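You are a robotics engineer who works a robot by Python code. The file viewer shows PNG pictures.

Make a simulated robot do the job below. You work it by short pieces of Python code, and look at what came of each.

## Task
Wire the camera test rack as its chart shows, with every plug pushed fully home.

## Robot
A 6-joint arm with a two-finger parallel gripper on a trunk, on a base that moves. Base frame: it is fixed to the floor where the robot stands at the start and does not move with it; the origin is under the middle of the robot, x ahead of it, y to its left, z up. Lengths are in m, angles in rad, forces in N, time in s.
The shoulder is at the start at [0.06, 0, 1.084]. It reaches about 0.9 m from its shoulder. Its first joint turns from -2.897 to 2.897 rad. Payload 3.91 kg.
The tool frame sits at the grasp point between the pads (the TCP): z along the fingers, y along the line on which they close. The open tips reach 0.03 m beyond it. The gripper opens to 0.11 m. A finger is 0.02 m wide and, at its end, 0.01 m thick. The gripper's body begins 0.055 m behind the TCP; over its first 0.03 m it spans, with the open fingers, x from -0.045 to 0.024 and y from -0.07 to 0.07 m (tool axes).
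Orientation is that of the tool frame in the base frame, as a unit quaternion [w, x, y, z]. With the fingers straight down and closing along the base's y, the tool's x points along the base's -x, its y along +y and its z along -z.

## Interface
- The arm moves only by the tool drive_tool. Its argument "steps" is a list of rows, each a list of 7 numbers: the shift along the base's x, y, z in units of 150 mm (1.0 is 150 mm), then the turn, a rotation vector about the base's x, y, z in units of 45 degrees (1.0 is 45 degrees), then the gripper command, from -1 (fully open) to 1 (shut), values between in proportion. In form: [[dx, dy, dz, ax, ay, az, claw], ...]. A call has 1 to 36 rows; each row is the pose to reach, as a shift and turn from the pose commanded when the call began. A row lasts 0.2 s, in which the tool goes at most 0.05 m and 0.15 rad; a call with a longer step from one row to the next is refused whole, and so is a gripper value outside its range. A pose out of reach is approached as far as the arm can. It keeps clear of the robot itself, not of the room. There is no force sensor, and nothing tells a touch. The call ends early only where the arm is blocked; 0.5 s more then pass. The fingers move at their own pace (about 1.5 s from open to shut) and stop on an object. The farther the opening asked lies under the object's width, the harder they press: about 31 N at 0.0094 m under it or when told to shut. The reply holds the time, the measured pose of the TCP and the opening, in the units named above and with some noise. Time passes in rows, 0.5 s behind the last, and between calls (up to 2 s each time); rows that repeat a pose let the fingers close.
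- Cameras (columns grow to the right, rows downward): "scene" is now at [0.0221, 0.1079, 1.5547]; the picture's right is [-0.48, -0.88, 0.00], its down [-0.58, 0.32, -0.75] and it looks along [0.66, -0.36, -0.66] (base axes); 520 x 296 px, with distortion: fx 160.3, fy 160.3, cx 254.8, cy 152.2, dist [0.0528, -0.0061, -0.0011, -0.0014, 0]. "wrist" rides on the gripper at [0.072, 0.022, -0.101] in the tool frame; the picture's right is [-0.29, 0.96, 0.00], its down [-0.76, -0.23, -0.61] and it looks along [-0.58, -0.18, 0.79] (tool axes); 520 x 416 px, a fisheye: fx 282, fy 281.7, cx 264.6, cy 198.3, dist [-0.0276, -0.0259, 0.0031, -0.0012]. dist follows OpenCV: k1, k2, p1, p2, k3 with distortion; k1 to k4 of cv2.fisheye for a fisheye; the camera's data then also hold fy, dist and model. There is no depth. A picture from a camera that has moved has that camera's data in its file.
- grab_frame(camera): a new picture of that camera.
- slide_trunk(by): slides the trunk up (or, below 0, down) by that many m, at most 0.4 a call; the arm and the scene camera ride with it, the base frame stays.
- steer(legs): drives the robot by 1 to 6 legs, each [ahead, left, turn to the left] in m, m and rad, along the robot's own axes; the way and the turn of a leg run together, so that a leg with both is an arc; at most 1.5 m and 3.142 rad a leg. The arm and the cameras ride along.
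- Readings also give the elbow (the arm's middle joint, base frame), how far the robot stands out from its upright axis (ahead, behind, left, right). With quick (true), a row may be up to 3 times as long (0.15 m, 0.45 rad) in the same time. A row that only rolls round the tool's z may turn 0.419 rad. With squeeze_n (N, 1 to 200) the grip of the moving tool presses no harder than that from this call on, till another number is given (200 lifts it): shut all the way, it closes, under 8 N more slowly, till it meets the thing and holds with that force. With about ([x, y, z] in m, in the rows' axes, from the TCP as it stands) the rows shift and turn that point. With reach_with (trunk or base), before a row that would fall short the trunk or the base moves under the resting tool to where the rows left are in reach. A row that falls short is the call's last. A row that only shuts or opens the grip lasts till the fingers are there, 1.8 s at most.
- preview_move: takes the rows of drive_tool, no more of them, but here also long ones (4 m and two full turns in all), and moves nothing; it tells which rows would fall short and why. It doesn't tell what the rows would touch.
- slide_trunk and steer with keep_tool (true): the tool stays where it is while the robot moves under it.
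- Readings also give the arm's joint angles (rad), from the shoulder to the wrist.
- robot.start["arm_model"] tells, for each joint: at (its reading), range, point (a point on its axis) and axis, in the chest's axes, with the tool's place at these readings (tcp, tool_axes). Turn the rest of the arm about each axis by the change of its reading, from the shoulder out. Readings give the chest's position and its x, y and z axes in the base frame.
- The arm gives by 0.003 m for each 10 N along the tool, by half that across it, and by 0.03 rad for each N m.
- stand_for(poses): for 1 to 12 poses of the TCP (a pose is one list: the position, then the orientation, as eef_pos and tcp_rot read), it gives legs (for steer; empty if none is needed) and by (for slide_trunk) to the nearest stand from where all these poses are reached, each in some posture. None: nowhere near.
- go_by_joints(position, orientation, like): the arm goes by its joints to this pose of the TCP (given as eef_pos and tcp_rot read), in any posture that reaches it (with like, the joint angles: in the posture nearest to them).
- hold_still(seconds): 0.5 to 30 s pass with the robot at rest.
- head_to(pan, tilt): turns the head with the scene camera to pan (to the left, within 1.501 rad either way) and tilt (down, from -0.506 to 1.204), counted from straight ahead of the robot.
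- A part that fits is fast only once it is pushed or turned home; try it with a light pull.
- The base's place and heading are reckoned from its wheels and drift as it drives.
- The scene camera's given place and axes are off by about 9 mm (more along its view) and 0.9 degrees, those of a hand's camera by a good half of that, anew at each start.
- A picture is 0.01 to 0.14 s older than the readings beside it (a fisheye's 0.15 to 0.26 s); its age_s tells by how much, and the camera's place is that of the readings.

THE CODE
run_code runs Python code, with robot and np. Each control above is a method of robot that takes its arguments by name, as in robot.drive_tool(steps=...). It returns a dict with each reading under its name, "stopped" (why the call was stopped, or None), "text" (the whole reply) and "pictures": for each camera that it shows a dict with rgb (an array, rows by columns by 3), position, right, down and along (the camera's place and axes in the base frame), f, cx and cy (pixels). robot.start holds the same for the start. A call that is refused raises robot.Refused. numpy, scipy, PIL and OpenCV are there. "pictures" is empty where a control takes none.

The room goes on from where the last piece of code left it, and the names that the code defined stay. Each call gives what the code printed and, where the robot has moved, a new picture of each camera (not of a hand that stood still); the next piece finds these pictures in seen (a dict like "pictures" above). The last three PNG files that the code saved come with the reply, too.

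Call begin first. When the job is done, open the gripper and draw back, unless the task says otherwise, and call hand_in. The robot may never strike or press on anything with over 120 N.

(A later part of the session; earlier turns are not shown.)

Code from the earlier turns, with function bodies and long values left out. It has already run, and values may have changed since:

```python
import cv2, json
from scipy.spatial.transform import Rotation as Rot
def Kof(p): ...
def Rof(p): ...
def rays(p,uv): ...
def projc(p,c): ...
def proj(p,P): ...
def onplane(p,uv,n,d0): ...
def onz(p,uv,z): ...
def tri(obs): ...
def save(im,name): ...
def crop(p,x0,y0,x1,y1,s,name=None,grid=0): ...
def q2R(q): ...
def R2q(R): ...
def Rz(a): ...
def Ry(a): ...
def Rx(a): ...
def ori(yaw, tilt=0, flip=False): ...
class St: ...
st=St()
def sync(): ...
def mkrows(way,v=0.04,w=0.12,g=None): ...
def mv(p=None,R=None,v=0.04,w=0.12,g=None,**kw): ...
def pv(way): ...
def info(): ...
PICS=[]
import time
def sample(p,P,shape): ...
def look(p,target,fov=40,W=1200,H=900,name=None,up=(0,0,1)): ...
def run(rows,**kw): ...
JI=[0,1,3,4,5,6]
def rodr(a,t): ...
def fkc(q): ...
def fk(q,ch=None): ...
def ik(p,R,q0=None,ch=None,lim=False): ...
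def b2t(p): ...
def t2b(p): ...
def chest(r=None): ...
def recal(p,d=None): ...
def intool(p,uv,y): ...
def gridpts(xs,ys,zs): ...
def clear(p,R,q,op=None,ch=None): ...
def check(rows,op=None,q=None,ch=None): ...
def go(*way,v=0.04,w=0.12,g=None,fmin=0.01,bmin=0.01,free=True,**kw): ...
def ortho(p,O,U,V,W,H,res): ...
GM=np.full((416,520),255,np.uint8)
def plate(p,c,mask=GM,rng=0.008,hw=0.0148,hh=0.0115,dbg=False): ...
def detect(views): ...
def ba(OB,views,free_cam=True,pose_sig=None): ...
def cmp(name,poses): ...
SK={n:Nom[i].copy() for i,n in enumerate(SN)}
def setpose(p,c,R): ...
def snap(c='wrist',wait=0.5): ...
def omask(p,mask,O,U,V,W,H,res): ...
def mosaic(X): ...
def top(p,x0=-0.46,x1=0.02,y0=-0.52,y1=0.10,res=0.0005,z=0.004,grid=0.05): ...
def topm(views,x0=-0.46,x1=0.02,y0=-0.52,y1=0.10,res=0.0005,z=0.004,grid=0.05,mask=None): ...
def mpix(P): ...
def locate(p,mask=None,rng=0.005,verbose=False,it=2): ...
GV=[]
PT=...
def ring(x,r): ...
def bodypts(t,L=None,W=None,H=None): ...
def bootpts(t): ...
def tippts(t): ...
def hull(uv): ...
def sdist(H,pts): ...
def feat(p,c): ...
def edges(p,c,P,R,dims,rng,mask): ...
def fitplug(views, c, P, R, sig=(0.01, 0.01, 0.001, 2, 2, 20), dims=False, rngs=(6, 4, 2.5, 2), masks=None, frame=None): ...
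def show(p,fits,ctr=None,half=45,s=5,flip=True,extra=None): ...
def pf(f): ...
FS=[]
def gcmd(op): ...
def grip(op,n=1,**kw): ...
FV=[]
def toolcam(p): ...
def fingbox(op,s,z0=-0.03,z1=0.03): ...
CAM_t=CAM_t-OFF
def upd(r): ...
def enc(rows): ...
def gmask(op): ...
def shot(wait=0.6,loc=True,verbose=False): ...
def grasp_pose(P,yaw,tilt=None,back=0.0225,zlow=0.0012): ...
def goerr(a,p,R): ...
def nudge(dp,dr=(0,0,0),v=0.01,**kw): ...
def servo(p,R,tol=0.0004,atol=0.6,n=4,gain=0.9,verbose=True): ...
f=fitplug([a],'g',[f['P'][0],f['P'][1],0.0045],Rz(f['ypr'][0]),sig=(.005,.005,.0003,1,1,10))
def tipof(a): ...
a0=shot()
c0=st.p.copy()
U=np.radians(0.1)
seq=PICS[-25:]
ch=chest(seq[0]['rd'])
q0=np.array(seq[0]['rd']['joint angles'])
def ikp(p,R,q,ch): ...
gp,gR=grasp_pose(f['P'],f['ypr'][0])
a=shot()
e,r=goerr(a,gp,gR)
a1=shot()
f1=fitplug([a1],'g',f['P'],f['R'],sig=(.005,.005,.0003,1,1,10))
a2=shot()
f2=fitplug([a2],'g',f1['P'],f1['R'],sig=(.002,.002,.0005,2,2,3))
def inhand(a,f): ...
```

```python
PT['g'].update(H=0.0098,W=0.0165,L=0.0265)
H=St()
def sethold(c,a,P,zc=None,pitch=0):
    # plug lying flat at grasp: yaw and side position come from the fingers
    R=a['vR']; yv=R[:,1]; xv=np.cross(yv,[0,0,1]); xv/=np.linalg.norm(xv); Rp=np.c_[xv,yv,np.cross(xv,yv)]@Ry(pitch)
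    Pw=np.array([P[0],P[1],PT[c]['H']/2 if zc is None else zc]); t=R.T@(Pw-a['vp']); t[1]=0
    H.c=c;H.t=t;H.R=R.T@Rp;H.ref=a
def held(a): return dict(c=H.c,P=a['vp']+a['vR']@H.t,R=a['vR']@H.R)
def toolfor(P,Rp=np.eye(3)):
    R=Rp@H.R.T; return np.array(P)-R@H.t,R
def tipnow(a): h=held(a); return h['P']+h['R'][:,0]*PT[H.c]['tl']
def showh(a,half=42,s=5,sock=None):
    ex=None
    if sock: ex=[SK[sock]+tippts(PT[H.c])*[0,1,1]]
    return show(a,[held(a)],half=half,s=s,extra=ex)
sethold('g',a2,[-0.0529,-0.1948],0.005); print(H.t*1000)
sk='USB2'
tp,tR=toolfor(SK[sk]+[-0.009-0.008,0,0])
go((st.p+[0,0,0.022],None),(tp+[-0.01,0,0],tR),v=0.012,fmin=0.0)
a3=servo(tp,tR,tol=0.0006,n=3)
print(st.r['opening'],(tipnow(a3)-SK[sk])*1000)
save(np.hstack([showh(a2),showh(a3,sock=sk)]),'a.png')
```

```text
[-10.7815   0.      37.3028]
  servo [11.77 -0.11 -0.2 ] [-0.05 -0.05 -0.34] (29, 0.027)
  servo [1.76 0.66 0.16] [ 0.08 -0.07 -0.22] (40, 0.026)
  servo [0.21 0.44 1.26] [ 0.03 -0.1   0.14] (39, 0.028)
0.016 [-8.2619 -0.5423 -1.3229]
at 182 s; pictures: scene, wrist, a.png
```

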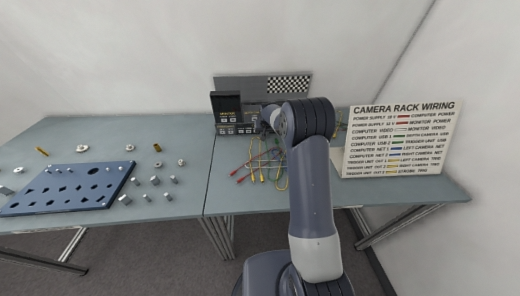

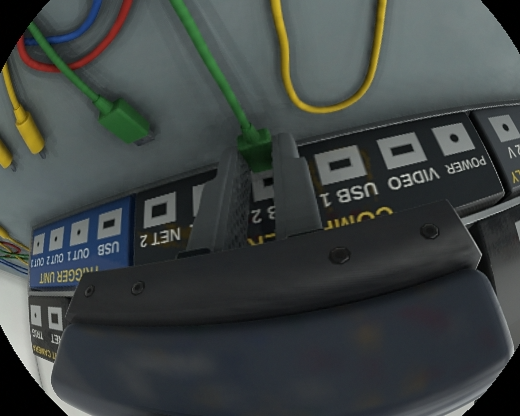

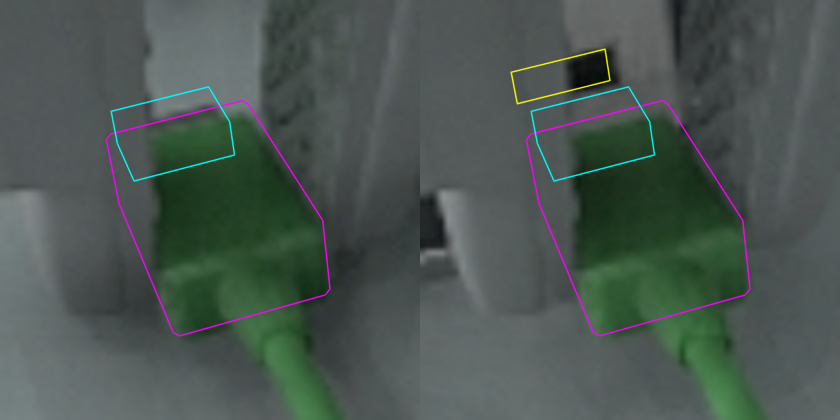

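```python
_u,_v=np.meshgrid((np.arange(520*3)-1)/3,(np.arange(416*3)-1)/3)
RAY3=rays(setpose(dict(FV[0]),np.zeros(3),np.eye(3)),np.c_[_u.ravel(),_v.ravel()]).reshape(416*3,520*3,3).astype(np.float32)
def hitbox(o,d,lo,hi):
    t1=(lo-o)/d;t2=(hi-o)/d; tn=np.minimum(t1,t2);tf=np.maximum(t1,t2).min(1); ax=tn.argmax(1); t=tn.max(1)
    return np.where(t<tf,t,np.inf),ax
def hitcyl(o,d,x0,x1,r):
    a=d[:,1]**2+d[:,2]**2;b=o[1]*d[:,1]+o[2]*d[:,2];c=o[1]**2+o[2]**2-r*r; D=b*b-a*c; s=np.sqrt(np.maximum(D,0))
    ta=(-b-s)/a;tb=(-b+s)/a; t1=(x0-o[0])/d[:,0];t2=(x1-o[0])/d[:,0]; tn=np.minimum(t1,t2);tf=np.maximum(t1,t2)
    t=np.maximum(ta,tn); return np.where((D>0)&(t<np.minimum(tb,tf)),t,np.inf),(ta>tn).astype(int)
class View:
    def __init__(s,p,c,P,R,pad=6):
        t=PT[c]; s.p=p; pts=P+np.r_[bodypts(t),tippts(t),ring(-t['L']-0.006,0.004)]@R.T; uv=proj(p,pts)
        s.x0,s.y0=np.maximum(np.floor(uv.min(0)).astype(int)-pad-2,0); s.x1,s.y1=np.minimum(np.ceil(uv.max(0)).astype(int)+pad+3,[520,416])
        s.h,s.w=s.y1-s.y0,s.x1-s.x0; s.ok=s.h>5 and s.w>5
        if not s.ok: return
        gx,gy=np.meshgrid(np.arange(s.x0,s.x1),np.arange(s.y0,s.y1)); g=np.c_[gx.ravel(),gy.ravel()]
        s.m=(sdist(hull(uv),g)<pad)&(p.get('mask',GM)[s.y0:s.y1,s.x0:s.x1].ravel()>0); s.ok=s.m.sum()>60
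        s.d=RAY3[s.y0*3:s.y1*3,s.x0*3:s.x1*3].reshape(-1,3)@Rof(p).T.astype(np.float32)
        I=p['rgb'][s.y0:s.y1,s.x0:s.x1].reshape(-1,3)[s.m].astype(float); Y=I@[.299,.587,.114]
        s.Y=Y[:,None]; s.C=np.c_[(I[:,0]-Y)*.713,(I[:,2]-Y)*.564]
        sp=max(9,int(0.2*max(s.h,s.w))); cs=np.array([(x,y) for x in range(s.x0,s.x1+sp,sp) for y in range(s.y0,s.y1+sp,sp)]); B=np.exp(-((g[s.m][:,None]-cs[None])**2).sum(2)/(2*(0.7*sp)**2))
        if s.ok: B=B[:,B.max(0)>0.3]; s.B=B/B.sum(1,keepdims=True)
        s.wy=np.ones(len(Y));s.wc=np.ones(len(Y))
    def res(s,t,P,R,reweight=False):
        o=(R.T@(s.p['position']-P)).astype(np.float32); d=s.d@R.astype(np.float32); L,W,Hh=t['L'],t['W'],t['H']; f32=lambda *a:np.array(a,np.float32)
        if t['k']=='box':
            tb,ax=hitbox(o,d,f32(-L,-W/2,-Hh/2),f32(0,W/2,Hh/2)); tt,_=hitbox(o,d,f32(0,-t['tw']/2,-t['th']/2),f32(t['tl'],t['tw']/2,t['th']/2))
        else:
            tb,ax=hitcyl(o,d,-L,0,W/2); tt,_=hitcyl(o,d,0,t['tl'],t['tw']/2)
        to=np.minimum(hitcyl(o,d,-L-0.006,-L,t.get('rb',0.0037))[0],hitcyl(o,d,-L-0.02,-L,t.get('rb',0.0037)*0.83)[0])
        tm=np.minimum(np.minimum(tb,tt),to); hit=np.isfinite(tm); X=o+d*np.where(hit,tm,0)[:,None]
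        body=hit&(tb==tm); tip=hit&(tt==tm)&~body; boot=hit&~body&~tip; x=X[:,0]/L+.5;y=X[:,1]/W*2;z=X[:,2]/(Hh if t['k']=='box' else W)*2
        ch=[~hit,tip,boot,boot*z,boot*y]
        if t['k']=='box':
            f0,f1,f2=body&(ax==0),body&(ax==1),body&(ax==2); ch+=[f0,f0*z,f1,f1*z,f1*x,f2,f2*x,f2*y,f2*x*x]
        else:
            f0,f1=body&(ax==0),body&(ax==1); ch+=[f0,f0*z,f1,f1*x,f1*y,f1*z,f1*y*z,f1*z*z]
        A=np.stack([cv2.resize(c.astype(np.float32).reshape(s.h*3,s.w*3),(s.w,s.h),interpolation=cv2.INTER_AREA) for c in ch],2)
        out=[]
        for sg,I,wn,k in((0.7,s.Y,'wy',1.),(1.25,s.C,'wc',2.5)):
            Ab=cv2.GaussianBlur(A,(0,0),sg,borderType=cv2.BORDER_REPLICATE).reshape(-1,len(ch))[s.m].astype(float)
            M=np.c_[Ab[:,1:],Ab[:,:1]*s.B] if wn=='wy' else np.c_[Ab,Ab[:,:1]*s.Y/100]
            w=getattr(s,wn)[:,None]; Mw=M*w; co=np.linalg.solve(Mw.T@Mw+0.05*np.eye(M.shape[1]),Mw.T@(I*w)); r=(I-M@co)*k
            if reweight: setattr(s,wn,1/np.sqrt(1+(r**2).mean(1)/7**2))
            out.append((r*getattr(s,wn)[:,None]).ravel())
        return np.concatenate(out)
def rfit(views,c,P,R,sig=(0.003,0.003,0.001,2,2,5),dims=(),it=6):
    t0=PT[c]; P0=np.array(P,float);R0=R.copy(); sg=np.r_[sig[:3],np.radians(sig[3:]),[0.003]*len(dims)]
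    if t0['k']=='cyl': sg[3]=0
    step=np.r_[[0.00025]*3,[0.02]*3,[0.0004]*len(dims)]; act=[i for i in range(len(sg)) if sg[i]>0]; x=np.zeros(len(sg))
    def un(x): return dict(t0,**{k:t0[k]+x[6+i] for i,k in enumerate(dims)}),P0+R0@x[:3],R0@Rot.from_rotvec(x[3:6]).as_matrix()
    VS=[v for v in (View(p,c,P0,R0) for p in views) if v.ok]
    F=lambda x,rw=False:np.concatenate([v.res(*un(x),rw) for v in VS])/40
    for k in range(it):
        r=F(x,True); J=[]
        for i in act:
            e=np.zeros(len(x));e[i]=step[i]; J.append((F(x+e)-F(x-e))/(2*step[i]))
        J=np.array(J).T; Hs=J.T@J+np.diag(1/sg[act]**2); dx=-np.linalg.solve(Hs,J.T@r+x[act]/sg[act]**2)
        best=None
        for al in (1,1.8,3):
            x2=x.copy();x2[act]+=al*dx; cst=(F(x2)**2).sum()+((x2[act]/sg[act])**2).sum()
            if best is None or cst<best[0]: best=(cst,x2)
        dl=np.abs((best[1]-x)/step).max(); x=best[1]
        if dl<0.15: break
    t,P,R=un(x); sd=np.zeros(len(x)); sd[act]=np.sqrt(np.diag(np.linalg.inv(Hs)))
    return dict(c=c,P=P,R=R,dims={k:t[k] for k in dims},n=(sd[:3]*1000).round(2).tolist()+np.degrees(sd[3:6]).round(1).tolist(),rms=float(np.sqrt((r**2).mean())*40),ypr=Rot.from_matrix(R).as_euler('ZYX',degrees=True),x=x)
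t0=time.time()
PT['g'].update(H=0.009,W=0.0165,L=0.0265,tl=0.009)
F2=[]
for k,ds in((0,('L','W','H','tl')),(1,('L','W','H','tl')),(2,('L','W')),(3,('L','W'))):
    ff=rfit(GV,FS[k]['c'],FS[k]['P'],Rz(FS[k]['ypr'][0]),sig=(.003,.003,.003,5,5,5),dims=ds,it=8); pf(ff); F2.append(ff)
print(time.time()-t0)
save(np.hstack([show(p,[F2[0]],half=36,s=5) for p in GV[:3]]),'a.png')
```

```text
g P [ -53.53 -194.71    5.52] ypr [-0.3  1.  -3.2] dims {'L': 26.61, 'W': 15.82, 'H': 8.29, 'tl': 7.6} [0.25, 0.13, 0.3, 0.8, 0.7, 0.4] 2.24
g P [ -55.55 -236.03    5.37] ypr [ 2.2  2.1 -2.9] dims {'L': 26.42, 'W': 16.13, 'H': 8.23, 'tl': 7.58} [0.28, 0.14, 0.32, 1.2, 0.8, 0.4] 2.12
y P [ -87.32 -302.24    5.62] ypr [-28.1   0.1   0. ] dims {'L': 28.14, 'W': 12.05} [0.13, 0.06, 0.16, 0.0, 0.3, 0.1] 2.78
y P [ -94.95 -343.12    5.59] ypr [-23.5  -0.5  -0. ] dims {'L': 28.22, 'W': 11.9} [0.17, 0.1, 0.21, 0.0, 0.4, 0.2] 2.7
93.20515871047974
at 182 s; pictures: a.png
```

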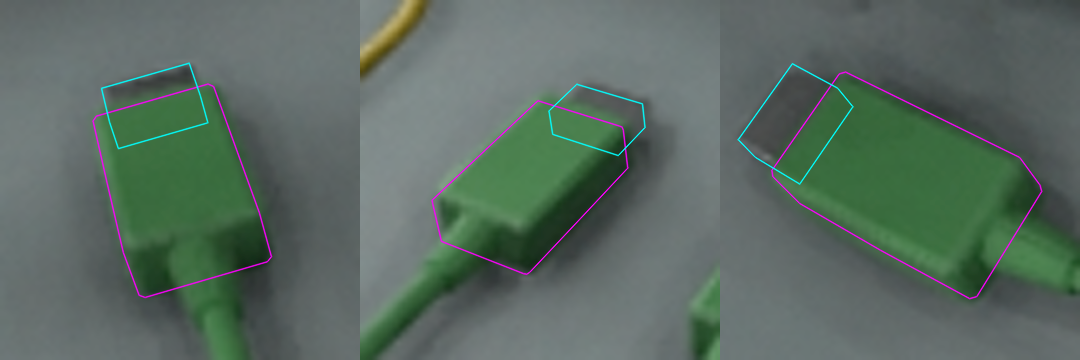

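```python
PT['g'].update(H=0.0083,W=0.016,L=0.0265,tl=0.008,zc=0.0052)
for vs in ([a1],[seq[0]],[GV[0],GV[1],GV[2]],[a1,GV[1],GV[2],GV[4]]):
    pf(rfit(vs,'g',F2[0]['P'],np.eye(3),sig=(.003,.003,.003,0,3,5)))
sethold('g',a2,[-0.0535,-0.1948],0.0052)
FH=[]
for a in (a2,a3):
    h=held(a); ff=rfit([a],'g',h['P'],h['R'],sig=(.0005,.001,.002,0,4,2)); pf(ff); print(ff['x'][:3]*1000,np.degrees(ff['x'][3:])); FH.append(ff)
save(np.hstack([show(a2,[FH[0]],half=36,s=6),show(a3,[FH[1]],half=36,s=6)]),'a.png')
```

```text
g P [ -52.04 -194.62    4.06] ypr [0.3 0.  0. ] dims {} [1.35, 0.33, 0.84, 0.0, 1.0, 0.7] 2.32
g P [ -52.39 -195.09    4.88] ypr [0.  0.2 0. ] dims {} [1.26, 0.32, 1.02, 0.0, 1.0, 0.6] 2.13
g P [ -53.53 -194.41    5.31] ypr [0.3 0.9 0. ] dims {} [0.21, 0.14, 0.24, 0.0, 0.6, 0.4] 2.29
g P [ -53.4  -194.5     4.89] ypr [0.1 1.2 0. ] dims {} [0.18, 0.13, 0.2, 0.0, 0.5, 0.4] 2.3
g P [ -53.53 -194.81    4.11] ypr [0.8 0.9 0.1] dims {} [0.48, 0.37, 0.45, 0.0, 1.2, 0.8] 2.5
[-0.0298  0.0712 -1.0894] [0.     0.9249 1.0143]
g P [ -17.85 -173.31   24.16] ypr [ 1.1  0.7 -0. ] dims {} [0.47, 0.4, 0.51, 0.0, 1.3, 0.9] 2.56
[ 0.015   0.2045 -0.9336] [0.     0.6002 1.2628]
at 182 s; pictures: a.png
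```

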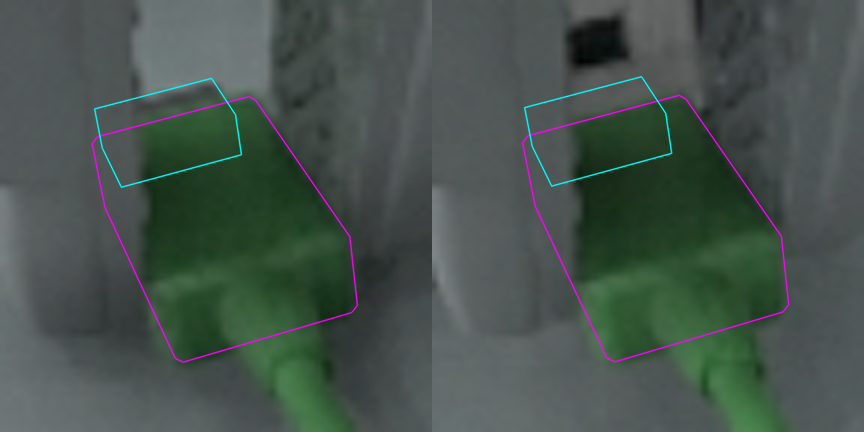

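```python
def adjhold(dp,dr=(0,0,0)):
    H.t=H.t+H.R@np.array(dp,float); H.R=H.R@Rot.from_rotvec(np.radians(dr)).as_matrix()
adjhold([0,0,-0.0008],[0,0.4,0])
def terr(a,sk): return (tipnow(a)-SK[sk])
def rep(a,sk,tag=''):
    h=held(a); print(' ',tag,'tip',(terr(a,sk)*1000).round(2),'ypr',Rot.from_matrix(h['R']).as_euler('ZYX',degrees=True).round(1),'lag',((a['cp']-a['vp']-H.bias)*1000).round(1),a.get('loc'),a['rd']['opening'])
def cmdtip(sk,x,dy=0,dz=0,v=0.006):
    # command so that the tip is at depth x (bias = mean of commanded minus seen)
    tp,tR=toolfor(SK[sk]+[x-PT[H.c]['tl'],dy,dz]); Rc=H.rb@tR
    run(mkrows([(tp+H.bias,Rc)],v,0.06))
def learn(a,k):
    rb=st.R@a['vR'].T; H.rb=Rot.from_rotvec(k*Rot.from_matrix(rb@H.rb.T).as_rotvec()).as_matrix()@H.rb
    H.bias=H.bias+k*(a['cp']-a['vp']-H.bias)
def align(sk,x=-0.0025,tol=0.00045,n=6,dy=0,dz=0,first=True):
    if first:
        a=shot(); H.bias=a['cp']-a['vp']; H.rb=st.R@a['vR'].T
    for i in range(n):
        cmdtip(sk,x,dy,dz); a=shot()
        if not a['ok']: raise RuntimeError('not located')
        rep(a,sk,'align'); e=terr(a,sk)-[x,dy,dz]
        good=np.abs(e[1:]).max()<tol and i>=1
        learn(a,0.4 if good else 0.55)
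        if good: break
    return a
a=align(sk)
cmdtip(sk,0.003,v=0.003); b=shot(); rep(b,sk,'in')
save(np.hstack([showh(a,36,6,sk),showh(b,36,6,sk)]),'a.png')
```

```text
align tip [-1.2   1.09  1.44] ypr [-0.2  0.1 -0.2] lag [-1.3 -1.3 -1.5] (39, 0.021) 0.016
  align tip [-1.2  -1.01  0.52] ypr [-0.2 -0.  -0.1] lag [-1.3  0.8 -0.5] (38, 0.022) 0.016
  align tip [-3.37  0.04  0.84] ypr [ 0.3  0.1 -0.2] lag [ 0.8  0.  -0.9] (15, 0.019) 0.016
  align tip [-2.24  0.35 -1.07] ypr [ 0.2  0.1 -0.1] lag [-0.3 -0.3  1. ] (40, 0.027) 0.016
  align tip [-3.89 -0.37 -0.52] ypr [-0.1 -0.2  0.1] lag [1.5 0.3 0.6] (42, 0.021) 0.016
  align tip [-3.07  0.37 -0.1 ] ypr [-0.1 -0.1  0.2] lag [ 0.6 -0.4  0.2] (41, 0.02) 0.016
  in tip [0.69 0.18 0.01] ypr [-0.   0.2  0.1] lag [ 2.2 -0.2 -0.1] (42, 0.023) 0.016
at 193 s; pictures: scene, wrist, a.png
```

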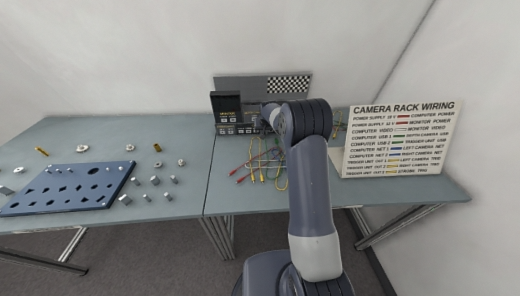

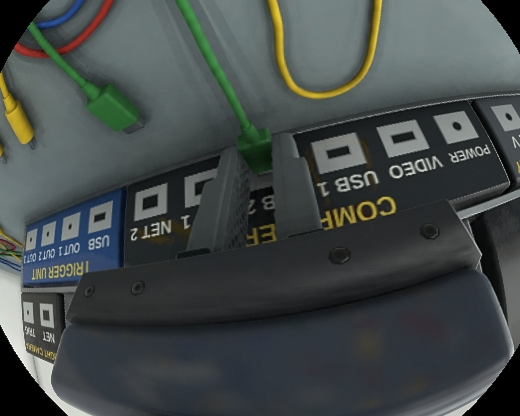

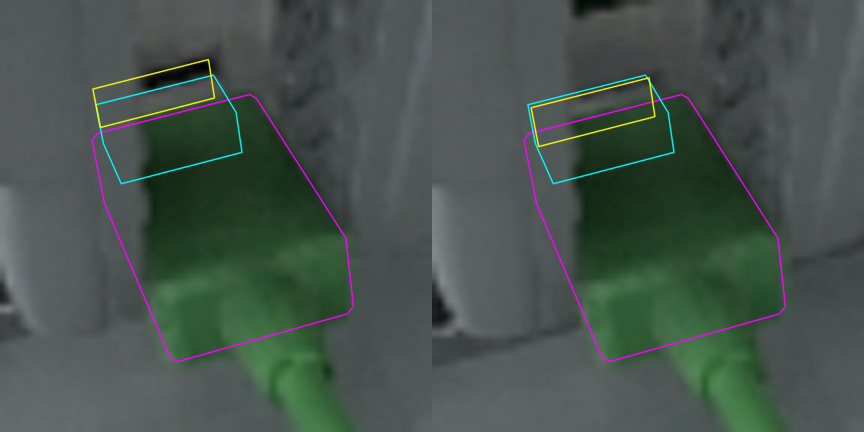

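```python
cmdtip(sk,0.005,v=0.002); b2=shot(); rep(b2,sk,'in')
save(np.hstack([showh(b,36,6,sk),showh(b2,36,6,sk)]),'a.png')
```

```text
in tip [ 1.05  0.57 -0.04] ypr [-0.2  0.4  0.1] lag [ 3.8 -0.7 -0.2] (29, 0.028) 0.016
at 194 s; pictures: scene, wrist, a.png
```

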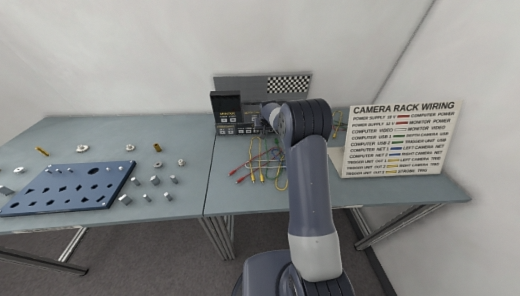

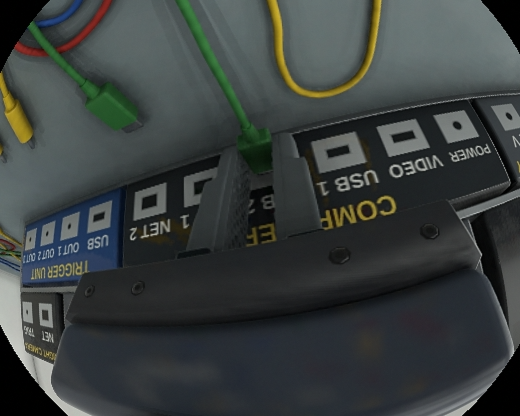

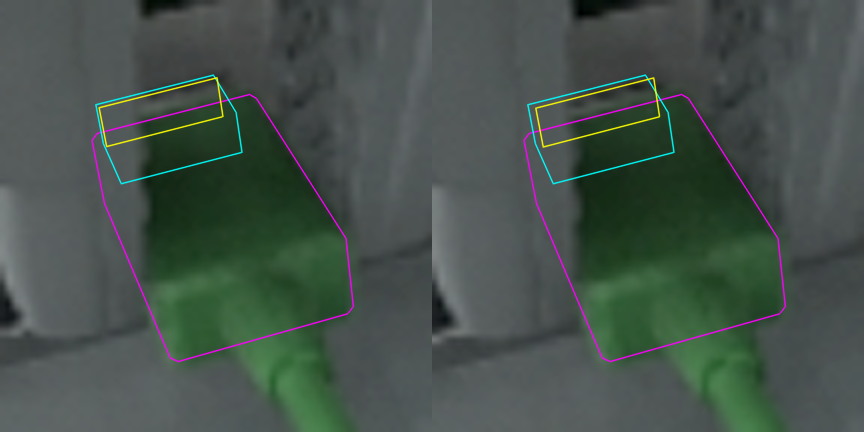

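```python
cmdtip(sk,-0.002,v=0.004); a=shot(); rep(a,sk,'back')
a=align(sk,x=-0.0015,dz=-0.0008,first=False,tol=0.0004)
cmdtip(sk,0.004,dz=-0.0008,v=0.002); b=shot(); rep(b,sk,'in')
def enh(o,lo=20,hi=170): return np.clip((o.astype(float)-lo)/(hi-lo)*255,0,255).astype(np.uint8)
def tipzoom(p,half=20,s=10): return enh(show(p,[],ctr=tipnow(p)+[-0.003,-0.004,0.002],half=half,s=s))
save(np.hstack([tipzoom(p) for p in (b2,a,b)]),'a.png')
```

```text
back tip [-1.47  1.03 -0.19] ypr [-0.1 -0.2  0.1] lag [-0.5 -1.1  0.3] (41, 0.02) 0.016
  align tip [-0.72  0.48 -0.54] ypr [-0.1 -0.2  0.1] lag [-0.7 -0.5 -0.1] (42, 0.024) 0.016
  align tip [-0.77  0.4  -0.51] ypr [-0.  -0.2  0.1] lag [-0.6 -0.4 -0.2] (42, 0.024) 0.016
  align tip [-1.27 -0.41  0.29] ypr [-0.   0.2  0.2] lag [-0.3  0.5 -1.2] (42, 0.029) 0.016
  align tip [-2.4  -0.49 -0.38] ypr [-0.1 -0.1 -0.5] lag [ 1.   0.2 -0.3] (41, 0.022) 0.016
  align tip [-1.85 -0.13  0.32] ypr [ 0.2  0.1 -0. ] lag [ 0.3  0.2 -1.2] (42, 0.021) 0.016
  align tip [-1.84 -0.13  0.31] ypr [ 0.2  0.1 -0.1] lag [ 0.3  0.2 -1.2] (42, 0.021) 0.016
  in tip [1.32 0.29 0.85] ypr [-0.3  0.1 -0.1] lag [ 2.6 -0.5 -1.7] (43, 0.021) 0.016
at 204 s; pictures: scene, wrist, a.png
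```

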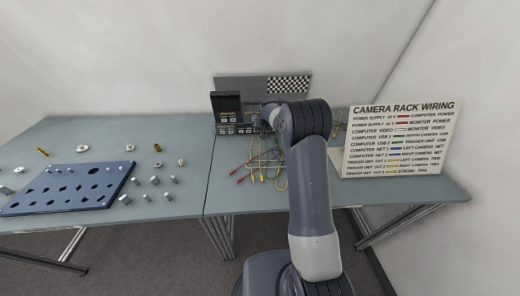

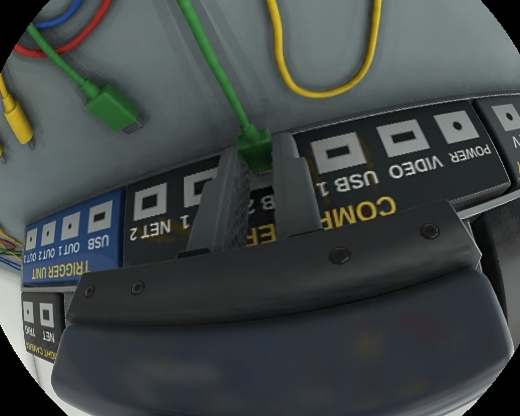

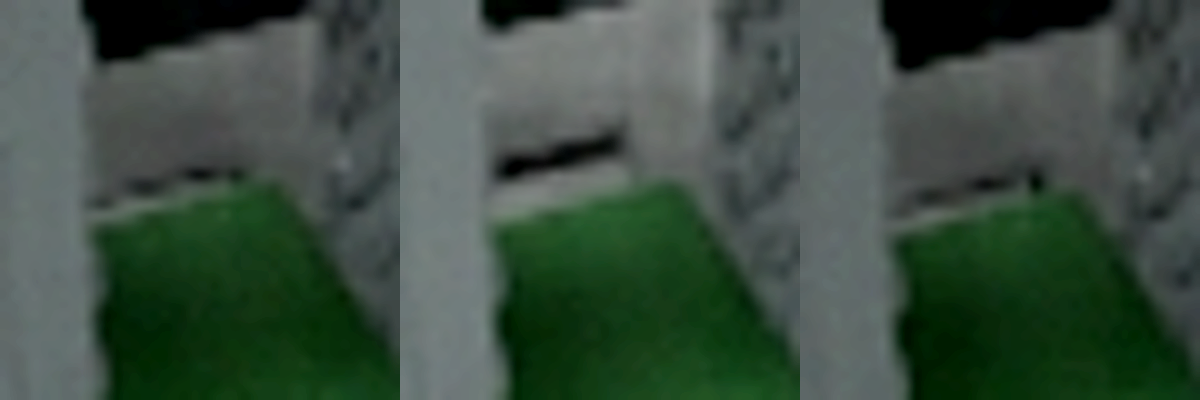

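```python
cmdtip(sk,-0.014,v=0.005); c0=st.p.copy(); R0_=st.R.copy()
def seqrun(xs): run([(c0+[x/1000,0,0],R0_,st.g) for x in xs])
for nm,xs in [('A',[-4,0]),('B',[-4,0,0,0,0,0,0,0]),('C',[-4]+list(np.linspace(-4,0,14))),('D',[-4,-2,-1,-.5,-.25,-.12,-.06,0])]:
    E=[];M=[]
    for i in range(7):
        seqrun(xs); a=shot(); E.append((a['vp']-c0)*1000); M.append((a['tp']-a['vp'])*1000)
    E=np.array(E); print(nm,'mean',E.mean(0).round(2),'sd',E.std(0).round(2),'meas sd',np.std(M,0).round(2)); print(E.T.round(1))
```

```text
A mean [-1.73 -0.77 -0.31] sd [0.39 0.92 0.46] meas sd [0.72 1.28 0.34]
[[-1.7 -1.6 -1.6 -1.7 -1.2 -1.7 -2.6]
 [-2.1 -0.3 -0.6 -2.1 -0.3  0.7 -0.8]
 [-0.1 -0.4 -0.2 -0.7 -1.2  0.2  0.2]]
B mean [-2.41 -0.83 -0.02] sd [0.61 0.66 0.79] meas sd [0.89 0.61 0.79]
[[-2.5 -2.  -2.  -2.1 -2.2 -2.2 -3.9]
 [-1.6 -1.6 -1.6 -0.2 -0.1 -0.4 -0.4]
 [-0.5 -0.9 -1.   1.1  0.7  0.7 -0.3]]
C mean [-1.89 -0.46  0.38] sd [0.34 0.85 0.26] meas sd [0.48 1.02 0.15]
[[-1.3 -1.6 -1.8 -2.3 -2.1 -2.2 -1.9]
 [-1.2 -1.3 -1.6  0.6  0.5  0.2 -0.3]
 [ 0.6  0.5  0.6 -0.1  0.   0.4  0.5]]
D mean [-2.24  0.03 -0.1 ] sd [0.59 0.38 0.48] meas sd [0.53 0.54 1.02]
[[-2.1 -1.8 -1.5 -2.8 -2.9 -2.9 -1.6]
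 [ 0.2  0.3 -0.8 -0.1 -0.1  0.2  0.4]
 [ 0.5  0.4 -0.2 -0.7 -0.8 -0.3  0.4]]
at 274 s; pictures: scene, wrist
```

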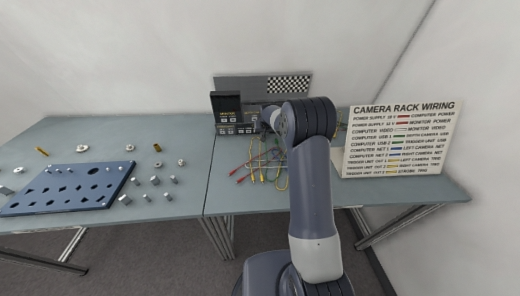

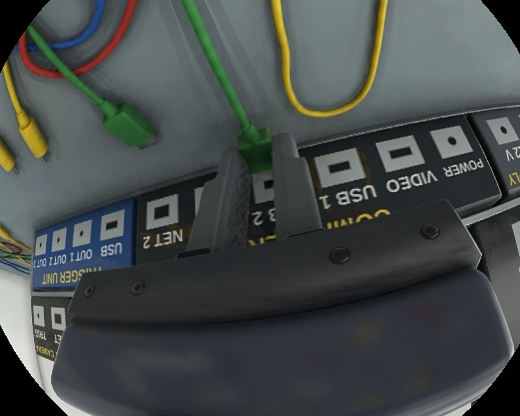

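```python
def align(sk,x=-0.001,tol=0.0004,n=14,dy=0,dz=0,first=True,quiet=True):
    if first:
        a=shot(); H.bias=a['cp']-a['vp']; H.rb=st.R@a['vR'].T
    last=None
    for i in range(n):
        xx_=x-0.002 if (first and i<2) else x
        if last is not None and i>=2:
            tp,tR=toolfor(SK[sk]+[xx_-PT[H.c]['tl'],dy,dz]); Rc=H.rb@tR
            run([(tp+H.bias+[-0.0025,0,0],Rc,st.g),(tp+H.bias,Rc,st.g)])
        else: cmdtip(sk,xx_,dy,dz)
        a=shot(wait=0.5)
        if not a['ok']: raise RuntimeError('not located')
        e=terr(a,sk)-[xx_,dy,dz]; last=e
        good=np.abs(e[1:]).max()<tol and xx_==x and -0.0012<e[0]<0.0011
        if not quiet or good or i==n-1: rep(a,sk,'align%d'%i)
        if good: break
        learn(a,0.6 if i<2 else 0.45)
    return a
a=align(sk,dz=-0.0008,quiet=False)
nudge([0.005,0,0],v=0.01); b=shot(); rep(b,sk,'in')
save(np.hstack([tipzoom(p) for p in (a,b)]),'a.png')
```

```text
align0 tip [-2.3  -0.69 -2.78] ypr [0.3 0.1 0. ] lag [-0.7  0.8  1.9] (23, 0.028) 0.016
  align1 tip [-3.36 -0.75 -0.5 ] ypr [ 0.2  0.1 -0. ] lag [ 0.3  0.9 -0.3] (42, 0.024) 0.016
  align2 tip [-1.01  0.81 -0.07] ypr [ 0.3  0.1 -0. ] lag [-0.  -0.7 -0.8] (40, 0.025) 0.016
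  align3 tip [-1.22  0.05  0.81] ypr [-0.2  0.1  0.4] lag [ 0.2  0.  -1.7] (41, 0.023) 0.016
  align4 tip [-2.87  0.69 -0.01] ypr [-0.2 -0.2 -0.1] lag [ 2.  -0.8 -0.6] (40, 0.024) 0.016
  align5 tip [-1.04 -0.8   0.22] ypr [-0.2 -0.2  0.1] lag [ 0.1  0.7 -0.9] (37, 0.021) 0.016
  align6 tip [-0.97 -0.17 -0.12] ypr [ 0.3 -0.2 -0. ] lag [ 0.1  0.3 -0.5] (41, 0.022) 0.016
  align7 tip [-1.49 -1.05 -0.42] ypr [-0.1  0.1  0. ] lag [ 0.4  1.  -0.5] (31, 0.015) 0.016
  align8 tip [-1.26 -0.92 -0.48] ypr [-0.1  0.   0. ] lag [ 0.2  0.9 -0.3] (33, 0.019) 0.016
  align9 tip [-0.83 -0.49 -0.92] ypr [-0.1  0.1  0. ] lag [-0.2  0.5  0.1] (41, 0.018) 0.016
  align10 tip [ 0.03 -0.17 -0.77] ypr [-0.   0.1 -0.1] lag [-1.1  0.1 -0.1] (40, 0.019) 0.016
  in tip [ 1.89  0.56 -0.69] ypr [-0.1  0.4 -0.1] lag [ 1.9 -0.7 -0.3] (41, 0.018) 0.016
at 289 s; pictures: scene, wrist, a.png
```

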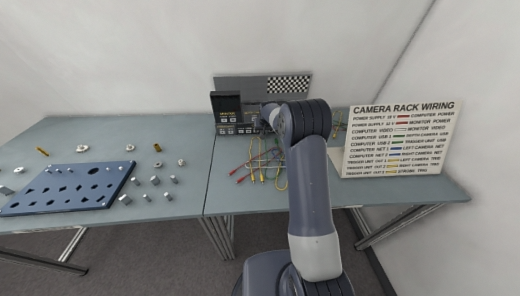

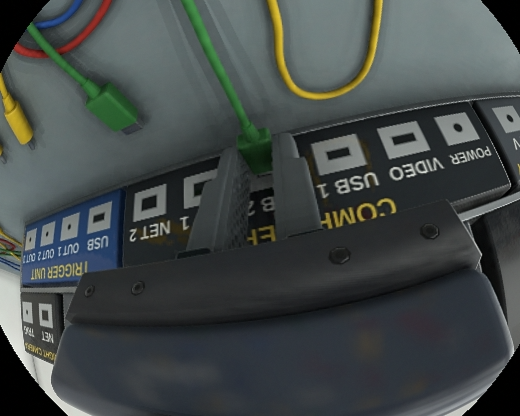

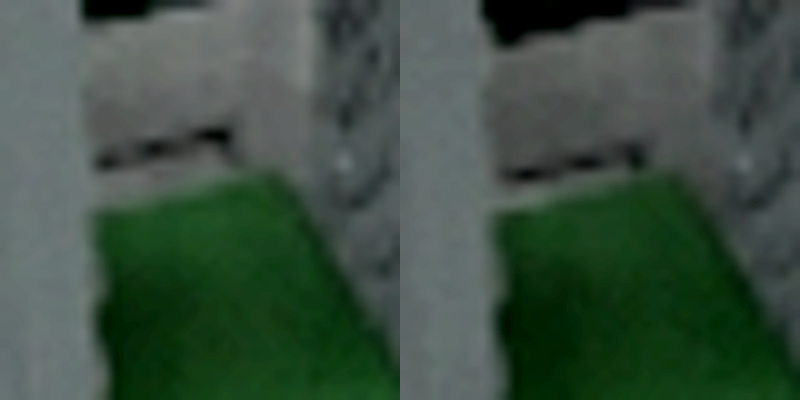

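```python
bs=[b]
for i in range(5):
    nudge([0.0015,0,0],v=0.01); b=shot(); rep(b,sk,'in'); bs.append(b)
    if (b['cp']-b['vp']-H.bias)[0]>0.005: break
save(np.hstack([showh(p,30,5,sk) for p in bs[-4:]]),'a.png')
```

```text
in tip [ 1.9   0.82 -1.45] ypr [-0.1  0.4 -0.1] lag [ 3.4 -0.9  0.4] (43, 0.019) 0.016
  in tip [ 2.92 -0.13 -0.5 ] ypr [-0.1  0.6 -0.1] lag [ 3.8  0.  -0.7] (43, 0.022) 0.016
  in tip [ 5.82 -0.02 -1.44] ypr [-0.1  0.3 -0.1] lag [ 2.6 -0.1  0.5] (44, 0.018) 0.016
  in tip [ 6.27  0.52 -1.12] ypr [-0.   0.5 -0.2] lag [ 3.5 -0.6  0. ] (44, 0.024) 0.016
  in tip [ 6.87  1.43 -1.71] ypr [-0.1  0.7 -0.2] lag [ 4.3 -1.6  0.5] (29, 0.021) 0.016
at 295 s; pictures: scene, wrist, a.png
```

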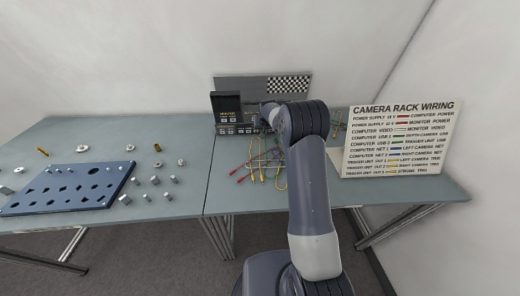

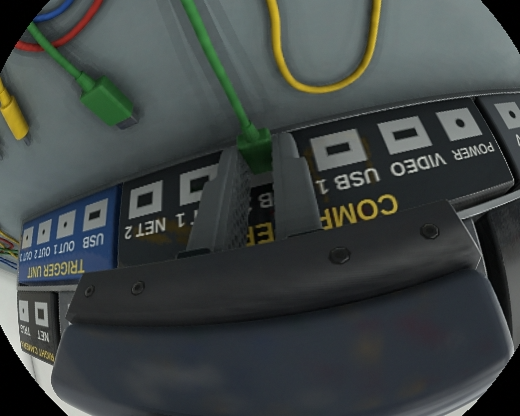

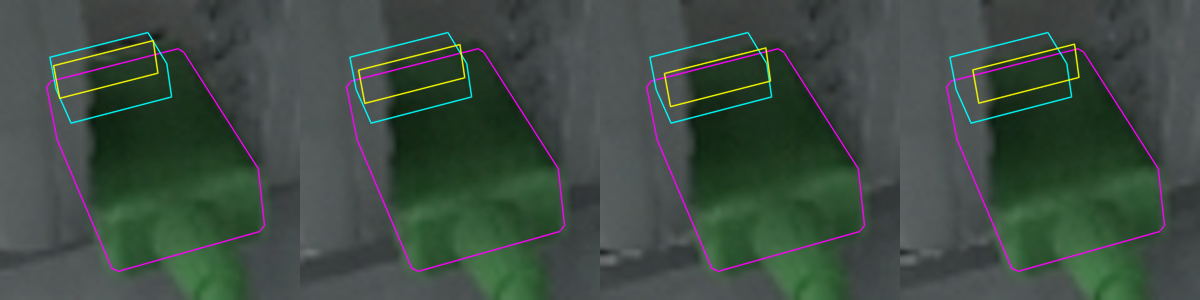

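```python
for i in range(2):
    nudge([0.0012,-0.0002,0.0002],v=0.01); b=shot(); rep(b,sk,'in'); bs.append(b)
for p in [a]+bs: print(((p['tp']-p['vp'])*1000).round(1),((p['cp']-p['tp'])*1000).round(1),p['rd']['chest position'])
save(np.hstack([showh(p,30,5,sk) for p in [a]+bs[-3:]]),'a.png')
```

```text
in tip [ 6.58  0.61 -1.24] ypr [-0.1  0.7 -0.1] lag [ 5.8 -0.9  0.2] (43, 0.027) 0.016
  in tip [ 6.42  0.41 -1.29] ypr [ 0.   1.  -0.1] lag [ 7.  -0.8  0.3] (43, 0.022) 0.016
[-0.9  0.8 -0.4] [ 2.5  0.8 -1.4] [0.1792, -0.3798, 0.9653]
[-0.1 -0.2 -0.6] [ 4.8  1.  -1.4] [0.1798, -0.3797, 0.9659]
[-0.3 -1.2 -0.5] [ 6.4  1.7 -0.8] [0.1797, -0.3797, 0.9659]
[ 0.6  1.1 -1.3] [ 5.9  0.4 -1.1] [0.1795, -0.3798, 0.9659]
[0.1 0.4 1.2] [ 5.2  1.  -2.4] [0.1797, -0.3797, 0.9659]
[ 1.3 -0.6  0.8] [ 5.   1.5 -2.5] [0.1795, -0.3798, 0.9659]
[ 0.7 -1.5  1.3] [ 6.3  1.4 -2.5] [0.1794, -0.38, 0.9659]
[ 1.1 -0.7  0.9] [ 7.5  1.3 -2.4] [0.1783, -0.3798, 0.9657]
[ 1.2 -0.5  0.9] [ 8.6  1.1 -2.3] [0.1781, -0.3798, 0.9657]
at 297 s; pictures: scene, wrist, a.png
```

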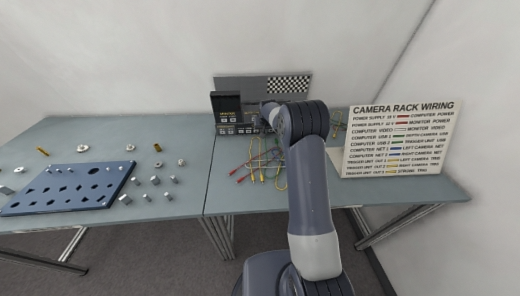

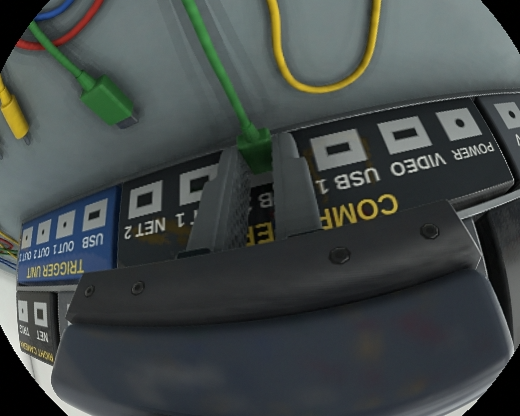

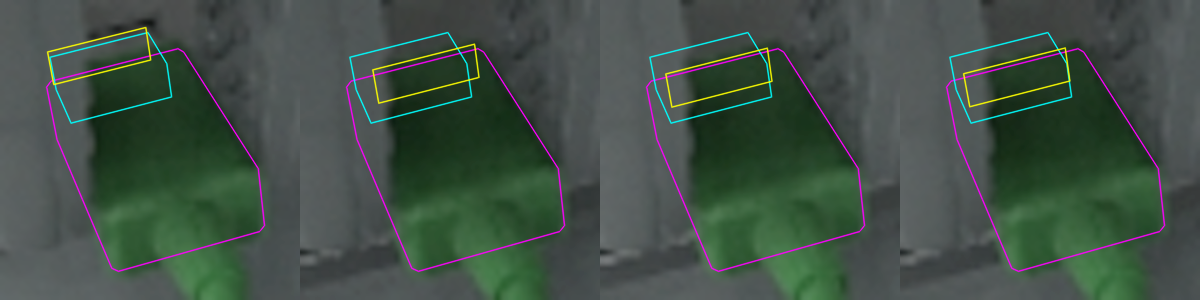

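```python
nudge([-0.0065,0,0.0003],v=0.01); b=shot(); rep(b,sk,'relax')
grip(0.028); b0=shot(); rep(b0,sk,'open')
go((st.p-st.R[:,2]*0.03,None),free=False,fmin=0.003,bmin=0.003,v=0.015)
grip(0.07)
IV=[]
for p,R in [([-0.05,-0.185,0.10],ori(0,8)),([-0.075,-0.2,0.075],ori(45,20)),([-0.075,-0.16,0.075],ori(-45,20))]:
    try:
        go((p,R),free=False,bmin=0.005); a=shot(verbose=True); IV.append(a)
    except RuntimeError as ex: print(ex)
ff=rfit(IV+[b0],'g',SK[sk]+[-0.001,0,0],np.eye(3),sig=(.003,.003,.003,3,3,3)); pf(ff)
save(np.hstack([enh(show(p,[],ctr=SK[sk]+[-0.008,0,0],half=36,s=6),20,200) for p in IV]),'a.png')
```

```text
relax tip [ 6.05  0.55 -0.93] ypr [-0.   0.1 -0.1] lag [ 1.3 -1.   0.8] (37, 0.021) 0.016
  open tip [ 7.2   0.81 -2.53] ypr [-0.1  0.1 -0.2] lag [ 0.1 -1.3  2.4] (35, 0.025) 0.0275
loc (37, 0.026) shift [ 1.26 -0.72 -0.38] [-0.19 -0.03 -0.04]
loc (12, 0.025) shift [ 2.03 -0.16  0.94] [-0.01 -0.05  0.01]
loc (16, 0.032) shift [-1.24  2.19  0.66] [ 0.01 -0.01  0.11]
g P [  -0.32 -172.14   26.11] ypr [ 0.9 -3.4  0.4] dims {} [0.25, 0.19, 0.31, 0.9, 0.7, 0.5] 2.75
at 309 s; pictures: scene, wrist, a.png
```

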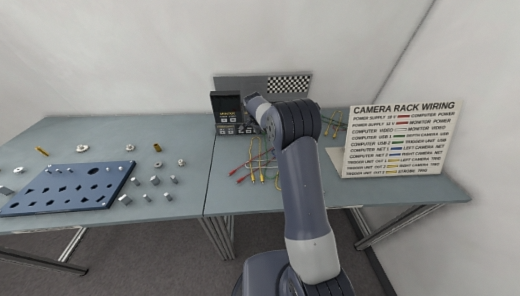

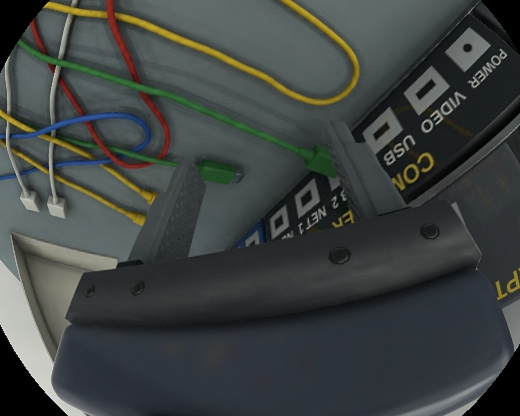

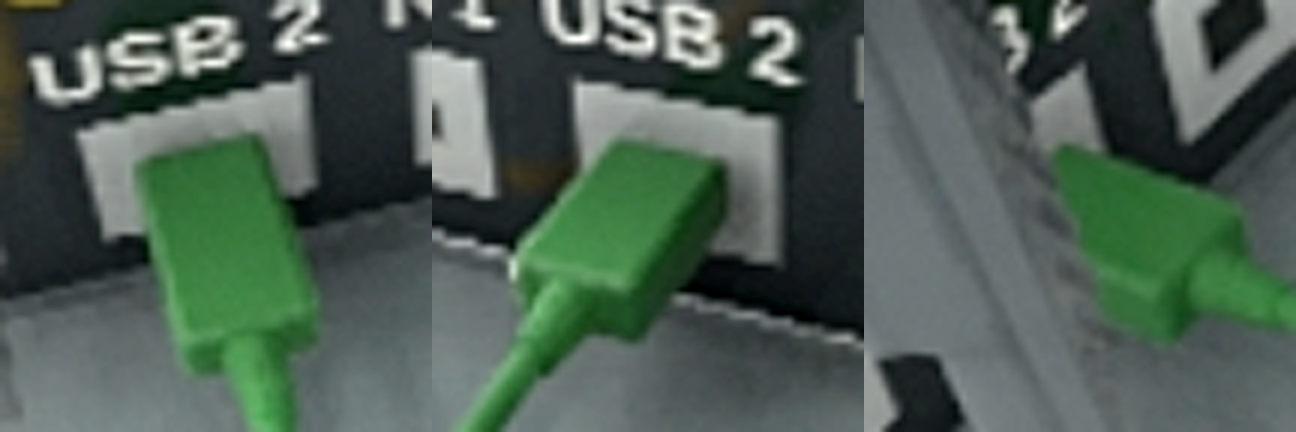

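```python
for vs in ([b0],IV[:1],IV[1:2],IV[:2]):
    pf(rfit(vs,'g',ff['P'],ff['R'],sig=(.0003 if len(vs)==1 else .003,.003,.003,0,5,3)))
for p in (b,bs[-1],bs[-3]):
    h=held(p); pf(rfit([p],'g',[-0.0003,h['P'][1],h['P'][2]],h['R'],sig=(.0003,.003,.003,0,5,3)))
save(np.hstack([show(p,[ff],half=36,s=6) for p in (b,b0,IV[1])]),'a.png')
```

```text
g P [  -0.27 -172.01   25.36] ypr [ 1.7 -4.6  0.3] dims {} [0.29, 0.32, 0.55, 0.0, 1.5, 0.9] 2.35
g P [  -0.3  -173.21   26.57] ypr [ 1.  -5.1  0.4] dims {} [0.29, 0.28, 0.6, 0.0, 2.0, 0.8] 2.74
g P [  -0.36 -172.66   27.38] ypr [ 0.7 -3.1  0.4] dims {} [0.29, 0.44, 0.51, 0.0, 1.5, 1.1] 2.77
g P [  -1.3  -173.08   27.86] ypr [ 0.9 -2.8  0.4] dims {} [0.33, 0.24, 0.45, 0.0, 1.1, 0.6] 2.8
g P [  -0.28 -172.39   24.75] ypr [ 1.5 -2.8 -0.2] dims {} [0.3, 0.47, 0.68, 0.0, 1.8, 1.1] 2.43
g P [  -0.31 -172.47   24.81] ypr [ 1.4 -1.6 -0.1] dims {} [0.3, 0.46, 0.7, 0.0, 1.8, 1.1] 2.36
g P [  -0.29 -171.21   24.59] ypr [ 1.6 -1.6 -0.2] dims {} [0.3, 0.48, 0.72, 0.0, 1.8, 1.1] 2.33
at 309 s; pictures: a.png
```

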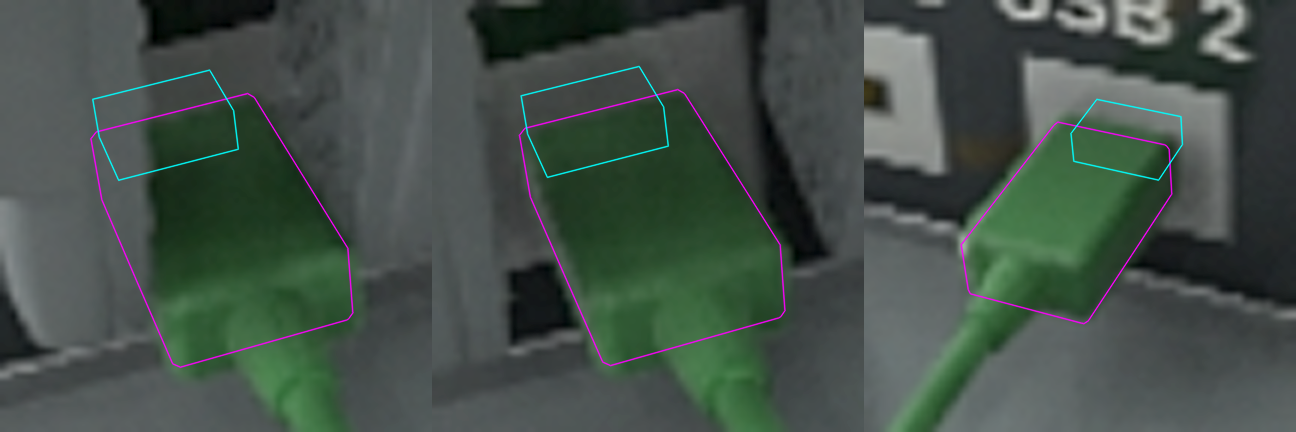

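```python
def campose(c,R): return np.array(c,float)-R@CAM_t,R
T=campose([-0.014,-0.173,0.205],ori(-150,-12))
go(([-0.13,-0.2,0.12],ori(-45,5)),([-0.13,-0.2,0.13],ori(-140,-5)),T,free=False)
a=shot(verbose=True); print(a['position'])
o=ortho(a,[0.015,-0.173+0.05,0.0285],[0,-1,0],[-1,0,0],1000,600,0.0001); o=enh(o,10,200); o[150,::8]=(255,0,0)
save(o,'a.png')
```

```text
[-0.0145 -0.1708  0.2052]
at 314 s; pictures: scene, wrist, a.png
```

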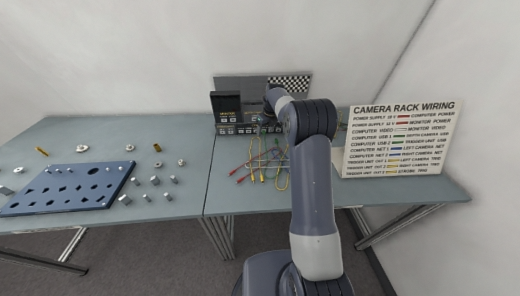

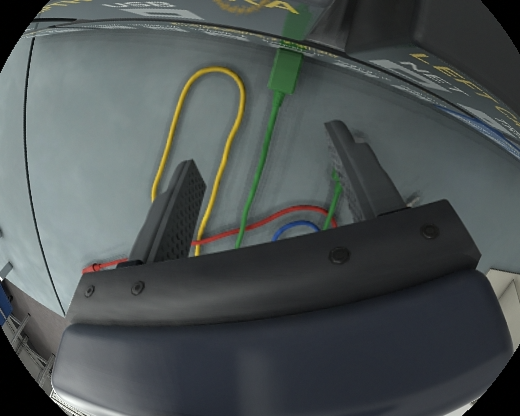

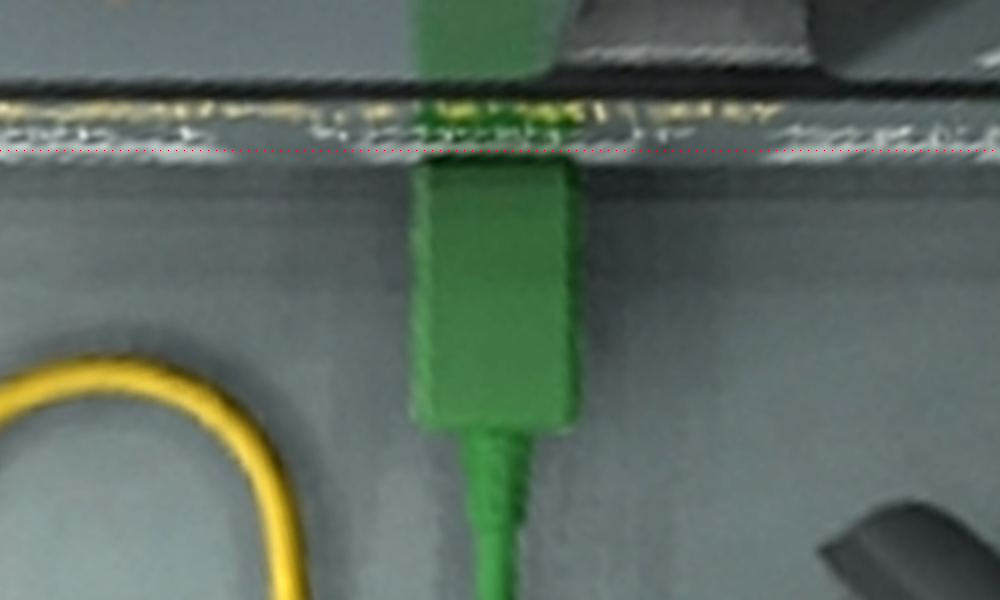

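```python
DONE={'USB2':'g'}
go(([-0.13,-0.2,0.13],ori(-140,-5)),([-0.13,-0.22,0.12],ori(-20,15)),free=False)
def findplug(a,c,P,yaw,wide=True):
    zc=PT[c].get('zc',PT[c]['H']/2)
    f=fitplug([a],c,[P[0],P[1],zc],Rz(yaw),sig=(.01,.01,.0002,.5,.5,20),rngs=(9,7,5,3,2) if wide else (4,3,2))
    return f
def hover(c,P,yaw,op=0.03,h=0.03,via=(),tilt=None,**kw):
    gp,gR=grasp_pose(P,yaw,tilt)
    go(*via,(gp+[0,0,max(h,0.06)],gR),free=False,g=gcmd(op),**kw); go((gp+[0,0,h],gR),free=False,**kw)
    a=shot(wait=0.8); f=findplug(a,c,P,yaw); pf(f); return a,f
PT['y']['zc']=0.0057
a,f=hover('g',[-0.055,-0.236],2)
save(show(a,[f],half=70,s=4),'a.png')
```

```text
g P [ -56.84 -235.81    6.28] ypr [0.5 0.3 0.2] dims {'L': 26.5, 'W': 16.0, 'H': 8.3} [(115, 132)] 0.1
at 321 s; pictures: scene, wrist, a.png
```

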